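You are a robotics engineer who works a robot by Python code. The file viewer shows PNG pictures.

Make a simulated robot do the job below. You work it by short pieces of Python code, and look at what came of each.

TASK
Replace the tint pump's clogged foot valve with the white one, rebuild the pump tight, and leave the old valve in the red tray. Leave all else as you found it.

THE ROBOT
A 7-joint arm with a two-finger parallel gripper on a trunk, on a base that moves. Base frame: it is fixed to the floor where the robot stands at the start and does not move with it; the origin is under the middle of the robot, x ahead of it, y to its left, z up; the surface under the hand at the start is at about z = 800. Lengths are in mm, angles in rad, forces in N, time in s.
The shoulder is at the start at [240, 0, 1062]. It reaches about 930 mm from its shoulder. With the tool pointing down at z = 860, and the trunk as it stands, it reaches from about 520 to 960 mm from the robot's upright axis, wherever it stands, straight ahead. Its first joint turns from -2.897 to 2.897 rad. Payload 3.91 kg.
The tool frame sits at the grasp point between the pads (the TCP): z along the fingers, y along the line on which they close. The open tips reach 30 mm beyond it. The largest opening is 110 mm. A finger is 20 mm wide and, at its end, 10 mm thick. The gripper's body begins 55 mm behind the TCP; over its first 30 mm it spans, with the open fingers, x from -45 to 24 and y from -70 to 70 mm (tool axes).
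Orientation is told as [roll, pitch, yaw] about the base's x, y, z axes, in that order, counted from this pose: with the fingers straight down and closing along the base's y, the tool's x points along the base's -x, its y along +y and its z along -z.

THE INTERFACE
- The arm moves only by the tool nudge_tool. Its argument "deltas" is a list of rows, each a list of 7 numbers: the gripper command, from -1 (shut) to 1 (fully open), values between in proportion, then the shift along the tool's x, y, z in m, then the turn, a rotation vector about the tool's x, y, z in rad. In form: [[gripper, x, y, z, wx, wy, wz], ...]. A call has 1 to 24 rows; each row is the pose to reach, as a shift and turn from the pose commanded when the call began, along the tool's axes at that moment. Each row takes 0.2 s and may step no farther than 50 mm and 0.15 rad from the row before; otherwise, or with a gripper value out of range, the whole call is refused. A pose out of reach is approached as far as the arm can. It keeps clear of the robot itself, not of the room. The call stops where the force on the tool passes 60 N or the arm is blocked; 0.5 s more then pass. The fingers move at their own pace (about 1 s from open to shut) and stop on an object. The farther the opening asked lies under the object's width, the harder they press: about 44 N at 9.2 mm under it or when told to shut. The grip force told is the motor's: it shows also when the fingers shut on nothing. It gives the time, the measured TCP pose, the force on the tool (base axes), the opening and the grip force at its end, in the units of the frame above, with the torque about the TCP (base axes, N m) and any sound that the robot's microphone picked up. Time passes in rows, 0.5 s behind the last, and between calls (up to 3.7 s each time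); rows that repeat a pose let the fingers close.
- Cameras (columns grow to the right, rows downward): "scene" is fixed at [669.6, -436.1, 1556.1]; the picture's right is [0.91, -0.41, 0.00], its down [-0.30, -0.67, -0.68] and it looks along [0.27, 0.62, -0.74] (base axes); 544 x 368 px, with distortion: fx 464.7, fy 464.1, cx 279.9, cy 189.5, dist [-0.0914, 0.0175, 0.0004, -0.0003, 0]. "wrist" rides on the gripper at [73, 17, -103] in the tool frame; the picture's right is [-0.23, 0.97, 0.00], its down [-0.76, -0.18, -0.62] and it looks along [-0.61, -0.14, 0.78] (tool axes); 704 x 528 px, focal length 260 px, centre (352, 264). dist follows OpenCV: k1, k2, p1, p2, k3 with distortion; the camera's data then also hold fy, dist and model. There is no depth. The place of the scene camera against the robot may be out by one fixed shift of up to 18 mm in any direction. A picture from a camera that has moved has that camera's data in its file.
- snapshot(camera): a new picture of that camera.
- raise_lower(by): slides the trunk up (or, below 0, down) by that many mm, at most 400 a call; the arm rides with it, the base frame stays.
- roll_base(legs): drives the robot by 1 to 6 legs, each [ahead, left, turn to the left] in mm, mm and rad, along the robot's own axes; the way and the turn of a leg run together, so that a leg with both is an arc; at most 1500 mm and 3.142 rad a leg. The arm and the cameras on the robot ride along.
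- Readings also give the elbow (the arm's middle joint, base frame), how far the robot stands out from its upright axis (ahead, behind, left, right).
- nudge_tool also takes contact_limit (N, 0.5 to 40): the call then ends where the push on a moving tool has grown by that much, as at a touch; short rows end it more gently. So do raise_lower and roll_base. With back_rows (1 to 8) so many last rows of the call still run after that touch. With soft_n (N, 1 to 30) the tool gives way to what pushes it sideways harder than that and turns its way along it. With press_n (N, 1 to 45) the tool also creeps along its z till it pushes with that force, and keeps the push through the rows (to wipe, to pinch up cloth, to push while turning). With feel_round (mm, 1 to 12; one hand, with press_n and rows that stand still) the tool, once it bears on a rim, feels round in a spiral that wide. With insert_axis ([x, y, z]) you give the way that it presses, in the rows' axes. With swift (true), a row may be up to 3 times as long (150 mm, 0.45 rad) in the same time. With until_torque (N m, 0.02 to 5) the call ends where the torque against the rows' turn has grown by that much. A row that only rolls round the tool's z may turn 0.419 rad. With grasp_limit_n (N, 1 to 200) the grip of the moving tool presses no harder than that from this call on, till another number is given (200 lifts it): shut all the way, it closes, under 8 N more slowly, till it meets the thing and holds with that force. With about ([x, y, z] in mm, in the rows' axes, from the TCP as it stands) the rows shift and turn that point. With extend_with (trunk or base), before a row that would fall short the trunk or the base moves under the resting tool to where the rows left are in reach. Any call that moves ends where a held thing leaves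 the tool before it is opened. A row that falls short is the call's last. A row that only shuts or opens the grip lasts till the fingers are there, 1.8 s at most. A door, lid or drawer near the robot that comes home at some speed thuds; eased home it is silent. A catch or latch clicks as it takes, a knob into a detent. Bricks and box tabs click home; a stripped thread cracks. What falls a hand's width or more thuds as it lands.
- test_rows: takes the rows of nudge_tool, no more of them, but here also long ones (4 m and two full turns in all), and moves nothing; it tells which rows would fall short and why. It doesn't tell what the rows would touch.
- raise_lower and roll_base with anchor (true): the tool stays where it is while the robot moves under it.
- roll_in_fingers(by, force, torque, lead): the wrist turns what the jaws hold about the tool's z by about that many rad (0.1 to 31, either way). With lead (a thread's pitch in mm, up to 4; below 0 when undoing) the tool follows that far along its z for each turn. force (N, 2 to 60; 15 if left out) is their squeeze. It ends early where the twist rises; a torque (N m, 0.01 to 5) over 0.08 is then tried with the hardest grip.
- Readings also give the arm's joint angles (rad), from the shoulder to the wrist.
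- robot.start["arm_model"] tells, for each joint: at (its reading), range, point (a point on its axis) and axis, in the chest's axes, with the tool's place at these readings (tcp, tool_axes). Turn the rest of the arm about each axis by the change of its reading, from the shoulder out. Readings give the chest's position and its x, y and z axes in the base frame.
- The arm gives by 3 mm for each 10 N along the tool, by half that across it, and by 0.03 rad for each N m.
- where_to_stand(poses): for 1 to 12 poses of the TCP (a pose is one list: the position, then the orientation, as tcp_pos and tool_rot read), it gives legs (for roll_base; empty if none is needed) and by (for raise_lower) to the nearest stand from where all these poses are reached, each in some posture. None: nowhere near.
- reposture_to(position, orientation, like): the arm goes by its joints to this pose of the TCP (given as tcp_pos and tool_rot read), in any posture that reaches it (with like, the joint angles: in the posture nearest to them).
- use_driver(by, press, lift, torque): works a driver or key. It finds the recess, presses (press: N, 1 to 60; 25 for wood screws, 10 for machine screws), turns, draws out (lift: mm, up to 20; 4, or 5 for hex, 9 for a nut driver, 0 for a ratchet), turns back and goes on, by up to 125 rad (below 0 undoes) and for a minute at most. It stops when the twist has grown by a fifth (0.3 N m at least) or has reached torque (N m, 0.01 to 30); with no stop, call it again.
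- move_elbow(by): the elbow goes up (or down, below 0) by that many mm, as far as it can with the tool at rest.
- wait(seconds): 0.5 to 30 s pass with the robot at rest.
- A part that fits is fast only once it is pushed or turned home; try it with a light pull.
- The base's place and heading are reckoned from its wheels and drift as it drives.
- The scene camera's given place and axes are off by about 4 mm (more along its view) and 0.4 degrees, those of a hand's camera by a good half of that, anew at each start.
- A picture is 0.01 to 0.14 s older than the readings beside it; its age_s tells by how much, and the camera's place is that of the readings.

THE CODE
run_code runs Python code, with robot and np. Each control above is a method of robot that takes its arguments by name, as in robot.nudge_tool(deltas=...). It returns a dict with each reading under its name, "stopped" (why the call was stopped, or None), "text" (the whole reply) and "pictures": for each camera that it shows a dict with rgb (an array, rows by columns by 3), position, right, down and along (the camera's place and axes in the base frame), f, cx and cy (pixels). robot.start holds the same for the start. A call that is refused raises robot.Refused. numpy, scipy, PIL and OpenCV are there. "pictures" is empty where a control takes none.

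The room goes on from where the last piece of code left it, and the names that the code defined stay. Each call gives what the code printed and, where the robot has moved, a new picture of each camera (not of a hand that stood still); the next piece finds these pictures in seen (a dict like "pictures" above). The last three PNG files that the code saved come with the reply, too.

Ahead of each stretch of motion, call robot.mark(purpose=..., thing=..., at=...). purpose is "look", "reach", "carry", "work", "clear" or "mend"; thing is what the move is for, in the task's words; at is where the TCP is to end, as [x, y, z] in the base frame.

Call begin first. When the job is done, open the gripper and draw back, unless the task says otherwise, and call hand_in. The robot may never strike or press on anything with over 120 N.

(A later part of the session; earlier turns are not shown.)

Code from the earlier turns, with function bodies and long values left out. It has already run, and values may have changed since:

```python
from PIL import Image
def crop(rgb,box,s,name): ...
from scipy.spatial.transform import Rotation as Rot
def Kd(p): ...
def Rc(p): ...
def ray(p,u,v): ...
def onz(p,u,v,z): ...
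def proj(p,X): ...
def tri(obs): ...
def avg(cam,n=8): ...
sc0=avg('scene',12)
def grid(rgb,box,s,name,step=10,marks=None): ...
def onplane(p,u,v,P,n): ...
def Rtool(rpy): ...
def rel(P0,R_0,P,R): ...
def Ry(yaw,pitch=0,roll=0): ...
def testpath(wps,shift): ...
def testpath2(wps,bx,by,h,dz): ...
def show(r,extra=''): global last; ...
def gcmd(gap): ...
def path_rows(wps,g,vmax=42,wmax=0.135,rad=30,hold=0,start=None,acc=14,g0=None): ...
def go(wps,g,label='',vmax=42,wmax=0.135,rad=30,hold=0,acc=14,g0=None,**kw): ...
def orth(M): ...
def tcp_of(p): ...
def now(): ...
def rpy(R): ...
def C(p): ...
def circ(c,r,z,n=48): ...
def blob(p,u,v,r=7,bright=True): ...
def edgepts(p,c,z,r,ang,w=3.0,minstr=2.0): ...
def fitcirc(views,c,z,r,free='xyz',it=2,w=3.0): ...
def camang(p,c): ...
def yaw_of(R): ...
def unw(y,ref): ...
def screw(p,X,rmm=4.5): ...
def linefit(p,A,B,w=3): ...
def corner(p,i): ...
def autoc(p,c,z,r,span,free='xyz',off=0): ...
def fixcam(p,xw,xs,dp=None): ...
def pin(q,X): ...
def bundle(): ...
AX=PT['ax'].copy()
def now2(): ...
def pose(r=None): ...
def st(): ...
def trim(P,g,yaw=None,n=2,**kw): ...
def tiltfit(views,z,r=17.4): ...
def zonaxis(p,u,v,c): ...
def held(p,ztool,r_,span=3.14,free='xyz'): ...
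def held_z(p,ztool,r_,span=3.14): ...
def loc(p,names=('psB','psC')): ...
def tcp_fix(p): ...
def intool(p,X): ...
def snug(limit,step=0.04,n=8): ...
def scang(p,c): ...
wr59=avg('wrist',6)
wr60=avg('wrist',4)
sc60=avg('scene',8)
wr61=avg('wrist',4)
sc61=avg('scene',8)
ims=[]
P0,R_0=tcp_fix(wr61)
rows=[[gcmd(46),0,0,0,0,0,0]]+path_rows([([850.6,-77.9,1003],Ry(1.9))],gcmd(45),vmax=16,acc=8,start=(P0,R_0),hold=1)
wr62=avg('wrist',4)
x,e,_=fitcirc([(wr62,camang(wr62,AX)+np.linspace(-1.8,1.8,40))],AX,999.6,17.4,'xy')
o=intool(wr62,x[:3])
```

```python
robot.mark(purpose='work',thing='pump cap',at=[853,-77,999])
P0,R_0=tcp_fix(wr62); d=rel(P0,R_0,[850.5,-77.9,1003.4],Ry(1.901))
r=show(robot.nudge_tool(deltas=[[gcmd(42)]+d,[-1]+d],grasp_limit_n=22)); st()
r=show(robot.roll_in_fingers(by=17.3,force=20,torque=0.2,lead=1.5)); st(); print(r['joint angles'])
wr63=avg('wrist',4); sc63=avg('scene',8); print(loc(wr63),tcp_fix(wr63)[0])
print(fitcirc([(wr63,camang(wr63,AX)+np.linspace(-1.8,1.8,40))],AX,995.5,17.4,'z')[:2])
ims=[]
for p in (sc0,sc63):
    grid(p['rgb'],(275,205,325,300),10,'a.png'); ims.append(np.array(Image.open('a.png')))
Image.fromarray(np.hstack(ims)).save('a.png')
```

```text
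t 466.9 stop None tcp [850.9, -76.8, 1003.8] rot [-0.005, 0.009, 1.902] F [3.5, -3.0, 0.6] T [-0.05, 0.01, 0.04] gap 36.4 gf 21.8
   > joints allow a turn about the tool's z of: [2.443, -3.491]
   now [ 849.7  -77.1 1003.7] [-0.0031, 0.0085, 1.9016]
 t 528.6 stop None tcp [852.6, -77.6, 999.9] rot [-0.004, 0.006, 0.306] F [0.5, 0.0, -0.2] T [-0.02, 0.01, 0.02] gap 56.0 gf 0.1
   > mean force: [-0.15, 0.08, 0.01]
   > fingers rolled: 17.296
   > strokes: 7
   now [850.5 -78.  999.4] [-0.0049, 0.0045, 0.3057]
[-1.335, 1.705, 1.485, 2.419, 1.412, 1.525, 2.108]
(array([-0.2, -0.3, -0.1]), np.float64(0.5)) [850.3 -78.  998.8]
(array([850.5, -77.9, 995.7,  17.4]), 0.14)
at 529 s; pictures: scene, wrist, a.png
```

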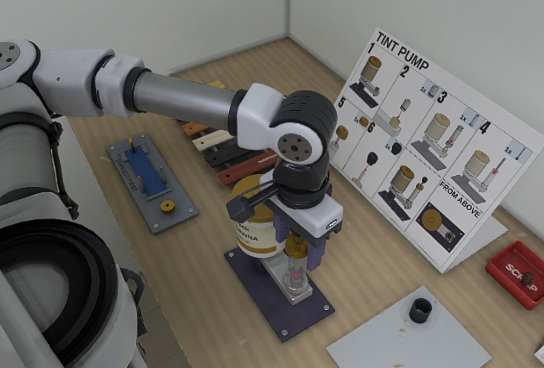

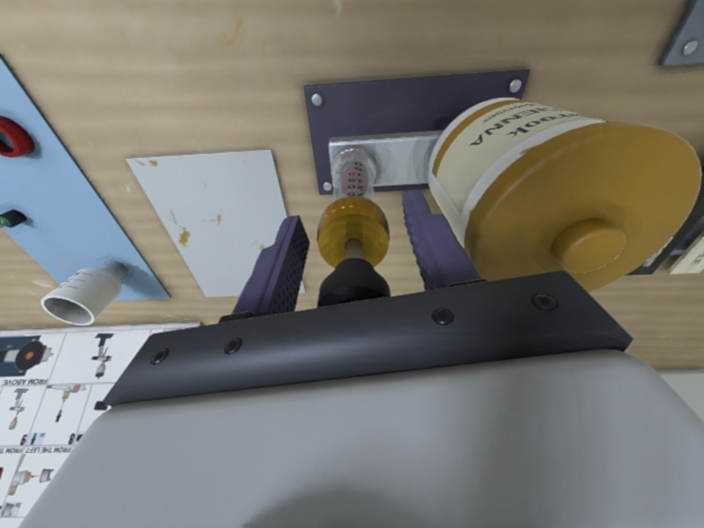

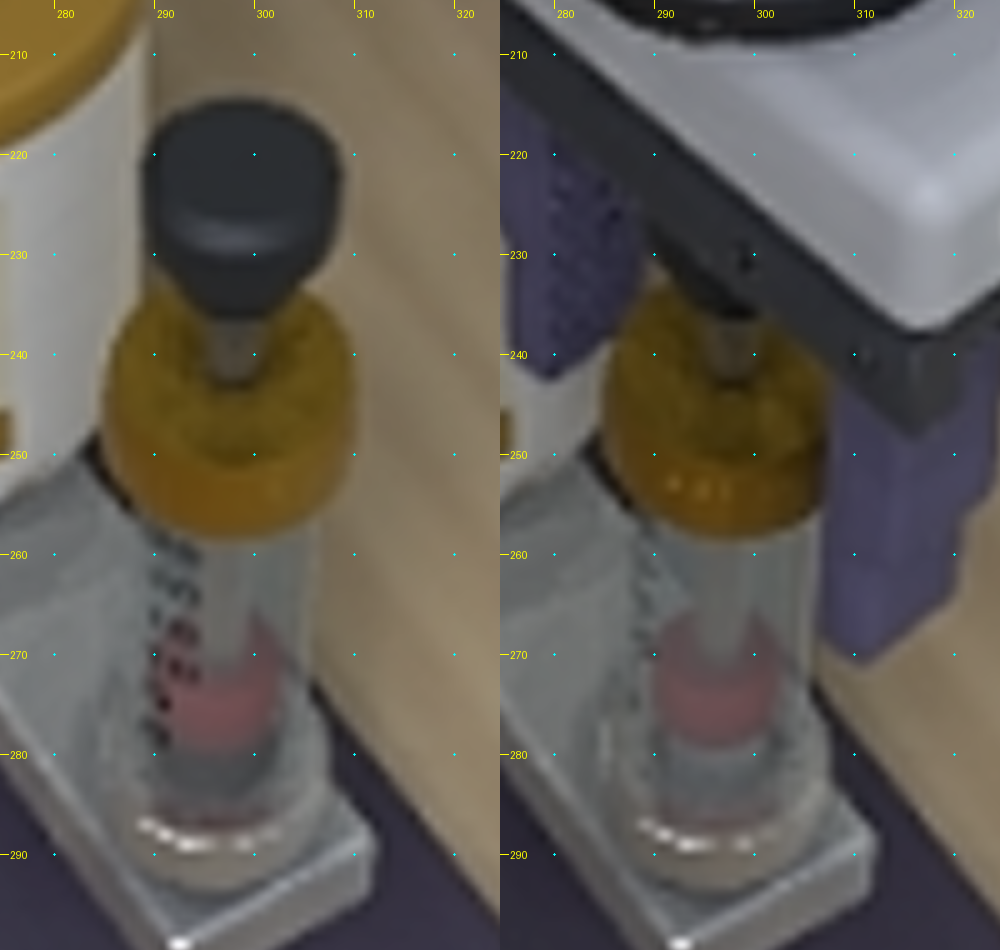

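```python
robot.mark(purpose='work',thing='pump cap',at=[853,-77,999])
r=show(robot.nudge_tool(deltas=[[gcmd(g),0,0,0,0,0,-a] for g,a in ((52,0.25),(48,0.65),(46,1.05),(45,1.45),(45,1.8),(44,2.0))])); st()
wr64=avg('wrist',3); print(loc(wr64),tcp_fix(wr64)[0]); x,e,_=fitcirc([(wr64,camang(wr64,AX)+np.linspace(-1.8,1.8,40))],AX,995.5,17.4,'xy'); o=intool(wr64,x[:3]); print(x,e,o)
k=0.6; d=[float(np.clip(o[0],-1.5,1.5))*k/1000,float(np.clip(o[1],-1.5,1.5))*k/1000,0,0,0,0]
r=show(robot.nudge_tool(deltas=[[-1]+d,[-1]+d],grasp_limit_n=200)); st()
r=show(robot.nudge_tool(deltas=[[-1,0,0,0.09*k*0.0015/6.283,0,0,0.09*k] for k in range(1,25)],until_torque=0.15)); st()
```

```text
t 530.7 stop None tcp [852.5, -78.1, 1000.2] rot [0.004, -0.002, 2.306] F [-0.2, 0.2, 0.2] T [-0.02, -0.02, 0.01] gap 43.9 gf 0.0
   > joints allow a turn about the tool's z of: [2.793, -1.571]
   now [850.5 -78.9 999.4] [0.0041, -0.0014, 2.306]
(array([-1. ,  0.9,  0.4]), np.float64(0.8)) [849.7 -78.2 999.1]
[850.4 -77.7 995.5  17.4] 0.17 [ 0.1 -0.9  3.6]
 t 531.7 stop None tcp [853.1, -77.6, 1000.3] rot [0.004, -0.002, 2.306] F [0.3, 0.4, -0.1] T [-0.03, 0.04, 0.04] gap 36.3 gf 43.5
   > joints allow a turn about the tool's z of: [2.793, -1.571]
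   now [850.8 -77.6 999.6] [0.003, -0.0017, 2.3068]
 t 535.2 stop stopped in row 15: the torque grew by the amount asked; the commanded pose is now the measured one tcp [853.0, -77.6, 1000.0] rot [0.004, 0.001, 1.049] F [0.5, 0.3, -0.3] T [0.02, -0.01, -0.15] gap 36.2 gf 43.9
   > joints allow a turn about the tool's z of: [1.571, -2.618]
   > stopped in row 15: the torque grew by the amount asked; the commanded pose is now the measured one
   now [850.6 -77.7 999.8] [0.0036, 0.0008, 1.0503]
at 535 s; pictures: scene, wrist
```

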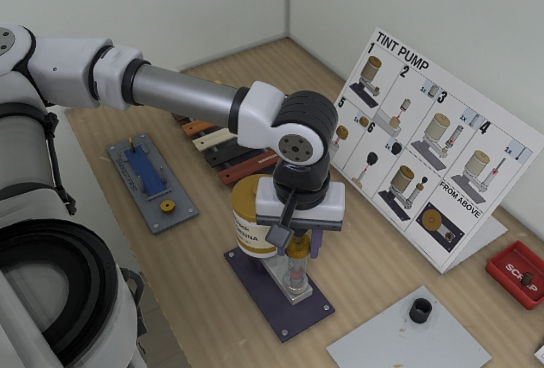

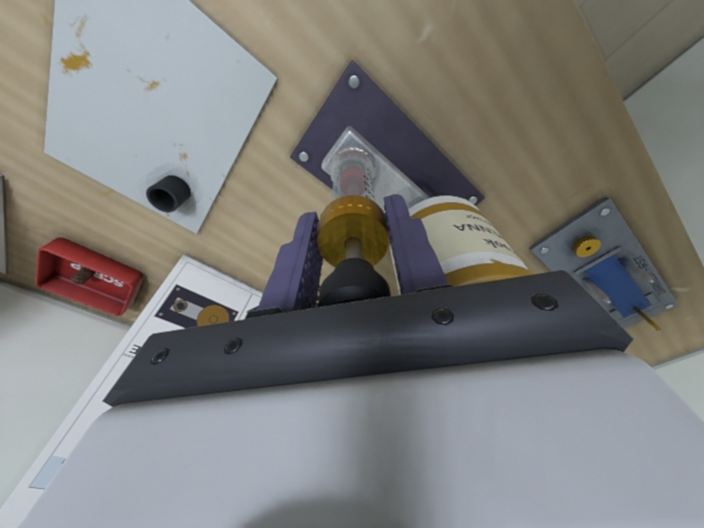

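```python
wr65=avg('wrist',4)
r=show(robot.nudge_tool(deltas=[[-1,0,0,0.000005*k,0,0,0.025*k] for k in range(1,25)],until_torque=0.6)); st()
wr66=avg('wrist',4); sc66=avg('scene',8)
ims=[]
for p in (wr65,wr66):
    grid(p['rgb'],(310,145,395,270),7,'a.png',step=5); ims.append(np.array(Image.open('a.png')))
Image.fromarray(np.hstack(ims)).save('a.png')
```

```text
t 538.3 stop stopped in row 14: the torque grew by the amount asked; the commanded pose is now the measured one tcp [852.2, -76.3, 998.9] rot [0.001, 0.001, 0.769] F [0.1, 0.1, 0.3] T [0.02, -0.01, -0.15] gap 36.3 gf 44.1
   > joints allow a turn about the tool's z of: [1.396, -2.967]
   > stopped in row 14: the torque grew by the amount asked; the commanded pose is now the measured one
   now [850.3 -77.4 999.2] [0.0017, 0.0009, 0.7697]
at 538 s; pictures: scene, wrist, a.png
```

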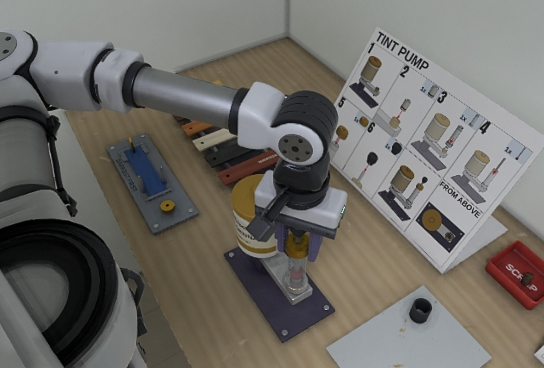

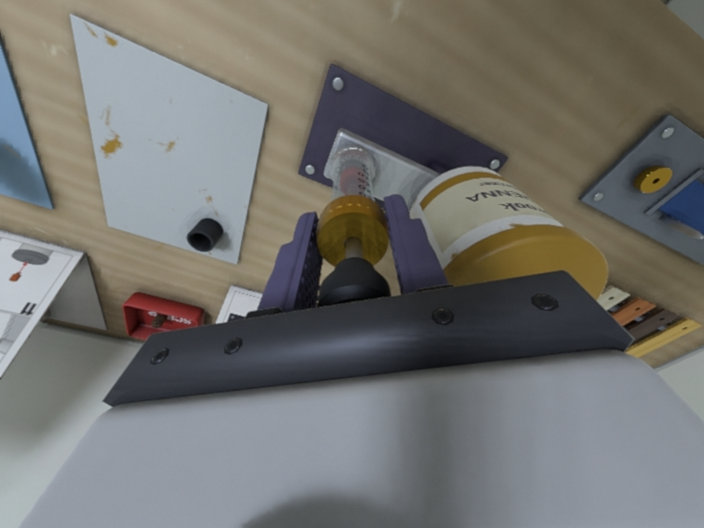

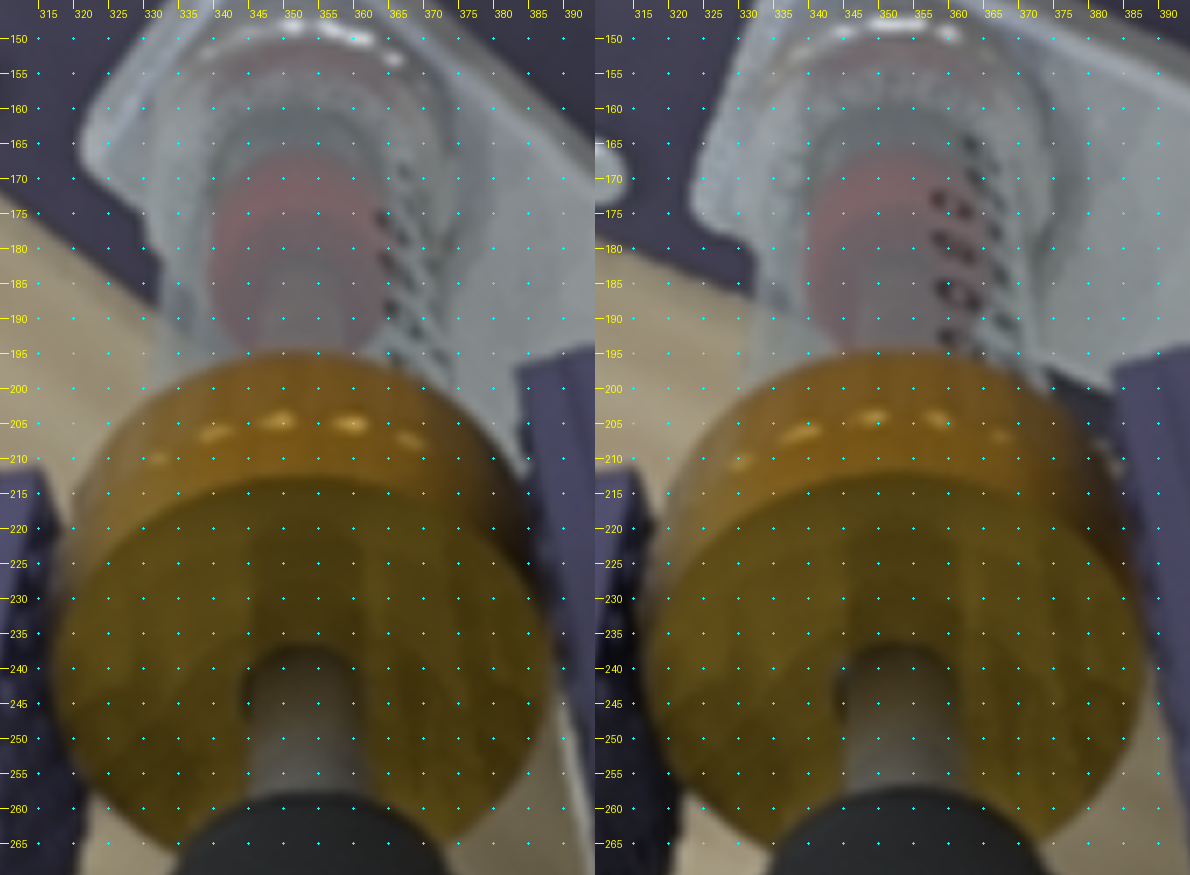

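```python
for i in range(3):
    r=show(robot.nudge_tool(deltas=[[-1,0,0,0,0,0,0.025 if i==0 else 0.012]]))
    if r['wrist_torque'][2]>0.38: break
```

```text
t 538.8 stop None tcp [852.2, -76.3, 998.9] rot [0.001, 0.001, 0.767] F [0.5, -0.9, 1.3] T [0.04, 0.0, 0.29] gap 36.3 gf 43.8
   > joints allow a turn about the tool's z of: [1.222, -2.967]
 t 539.2 stop None tcp [852.3, -76.2, 998.9] rot [0.002, 0.0, 0.76] F [0.4, -1.1, -0.1] T [-0.06, 0.01, 0.6] gap 36.3 gf 44.0
   > joints allow a turn about the tool's z of: [1.222, -2.967]
at 539 s; pictures: scene, wrist
```

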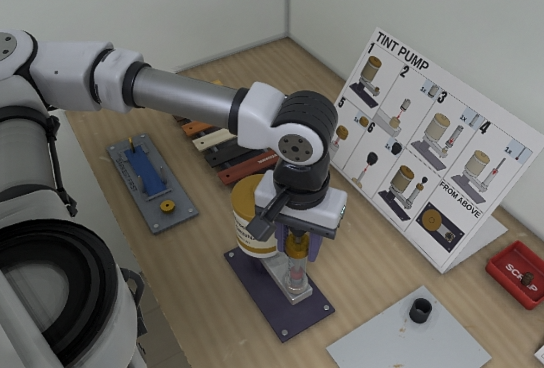

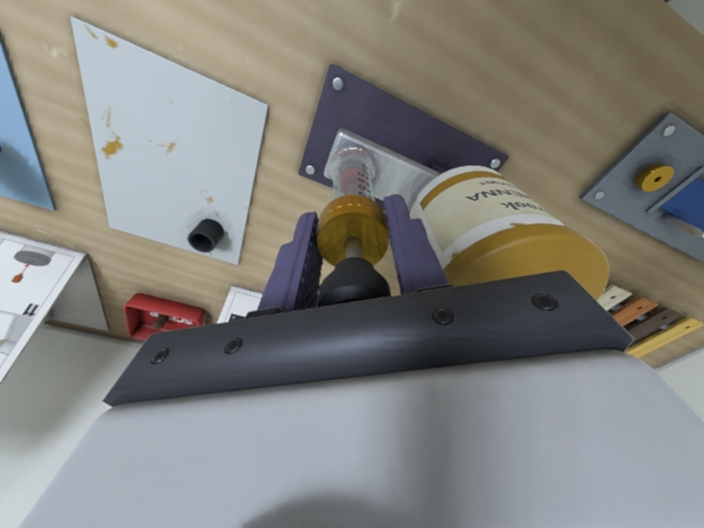

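```python
robot.mark(purpose='clear',thing='tint pump',at=[853,-77,1160])
P0,R_0=now2()
up=path_rows([([*P0[:2],1160],R_0)],gcmd(54),vmax=32,acc=10,start=(P0,R_0))
for row in up:
    z=P0[2]-row[3]*1000; row[0]=gcmd(54) if z<1075 else 1.0
r=show(robot.nudge_tool(deltas=[[gcmd(54),0,0,0,0,0,0]]+up+[up[-1]]*2)); st()
scE=avg('scene',12); wrE=avg('wrist',4)
ims=[]
for p in (sc0,scE):
    grid(p['rgb'],(272,205,325,305),10,'a.png'); ims.append(np.array(Image.open('a.png')))
Image.fromarray(np.hstack(ims)).save('a.png')
a=sc0['rgb'].astype(float); b=scE['rgb'].astype(float); b*=np.median(a[150:,200:]/np.maximum(b[150:,200:],1),axis=(0,1))
df=np.clip(abs(a-b)*4,0,255).astype(np.uint8); Image.fromarray(np.vstack([scE['rgb'],df])).resize((1088,1472),Image.BICUBIC).save('b.png')
for p in (sc0,scE): print('cap bottom',fitcirc([(p,camang(p,AX)+np.linspace(-0.8,0.8,20))],AX,980,18.6,'z')[:2],'knob',fitcirc([(p,camang(p,AX)+np.pi+np.linspace(-1,1,20))],AX,1040,13.5,'z')[:2])
```

```text
t 541.9 stop None tcp [852.9, -77.3, 1161.4] rot [0.001, -0.001, 0.74] F [0.5, -0.3, -0.2] T [0.01, 0.0, -0.01] gap 110.2 gf 0.0
   > mean force: [0.11, -0.37, 0.37]
   > joints allow a turn about the tool's z of: [1.396, -0.349]
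   now [ 851.   -78.  1160.5] [0.0004, -0.0025, 0.7411]
cap bottom (array([850.5, -77.9, 979.3,  18.6]), 0.1) knob (array([ 850.5,  -77.9, 1040. ,   13.5]), 0.12)
cap bottom (array([850.5, -77.9, 978.9,  18.6]), 0.13) knob (array([ 850.5,  -77.9, 1040.3,   13.5]), 0.18)
at 542 s; pictures: scene, wrist, a.png, b.png
```

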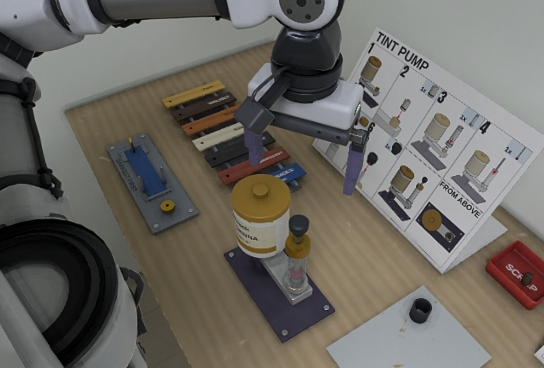

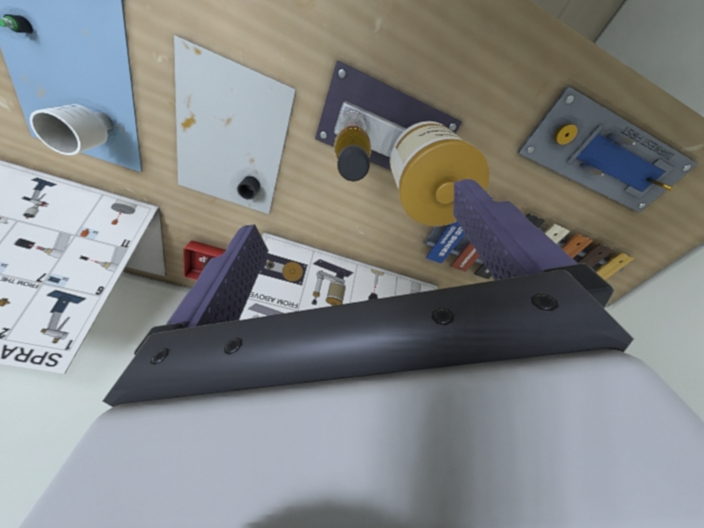

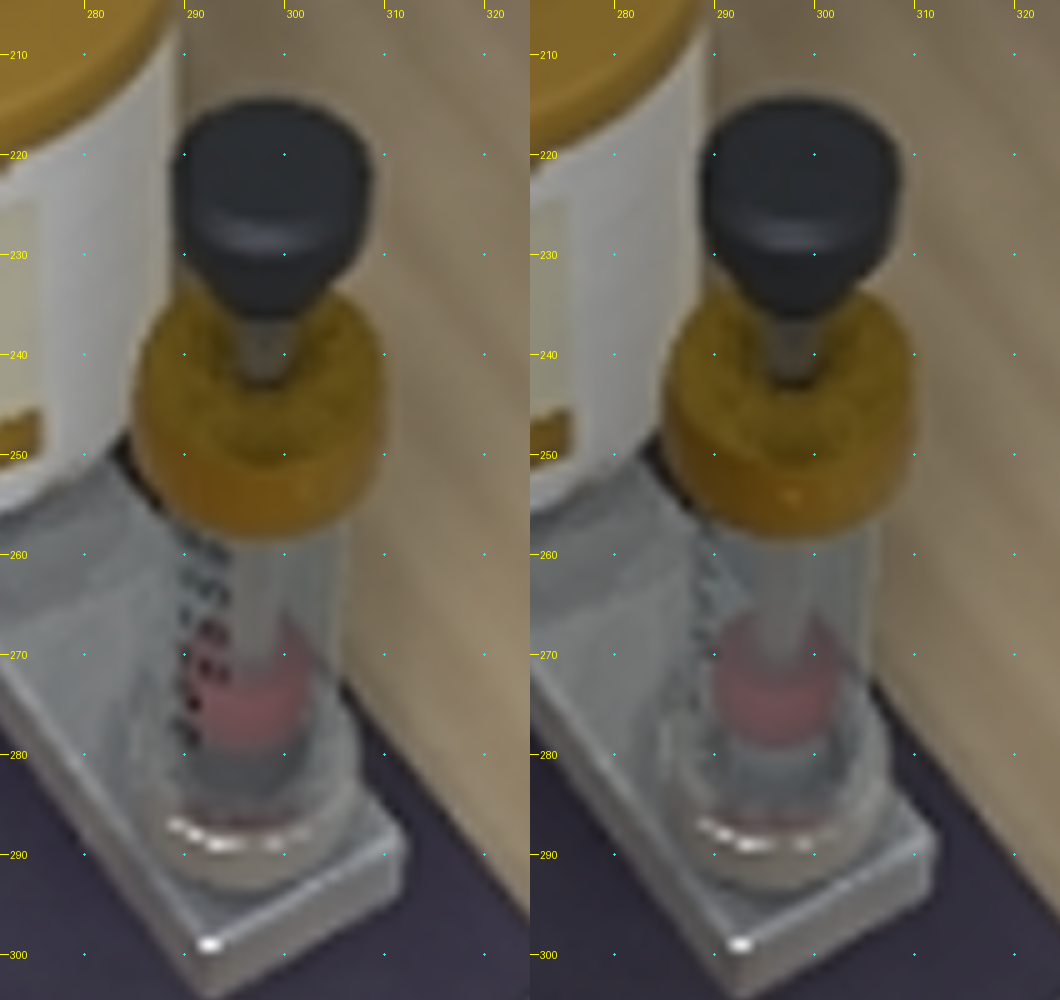

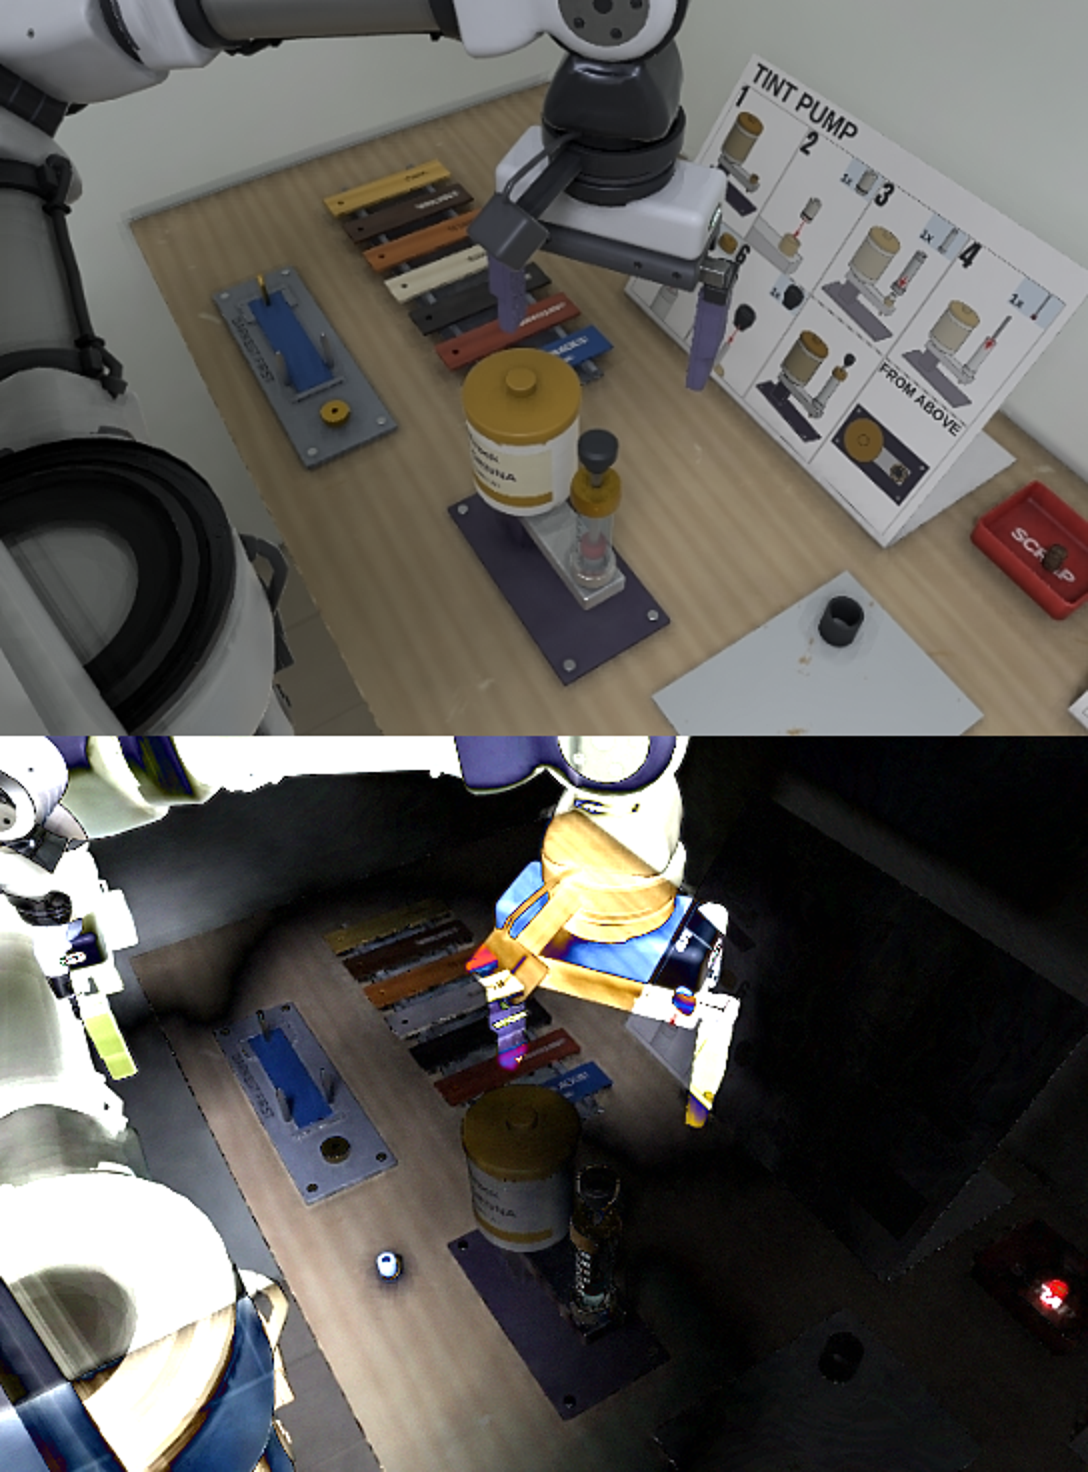

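Request:
hand_in()

```text
Handed in.
```

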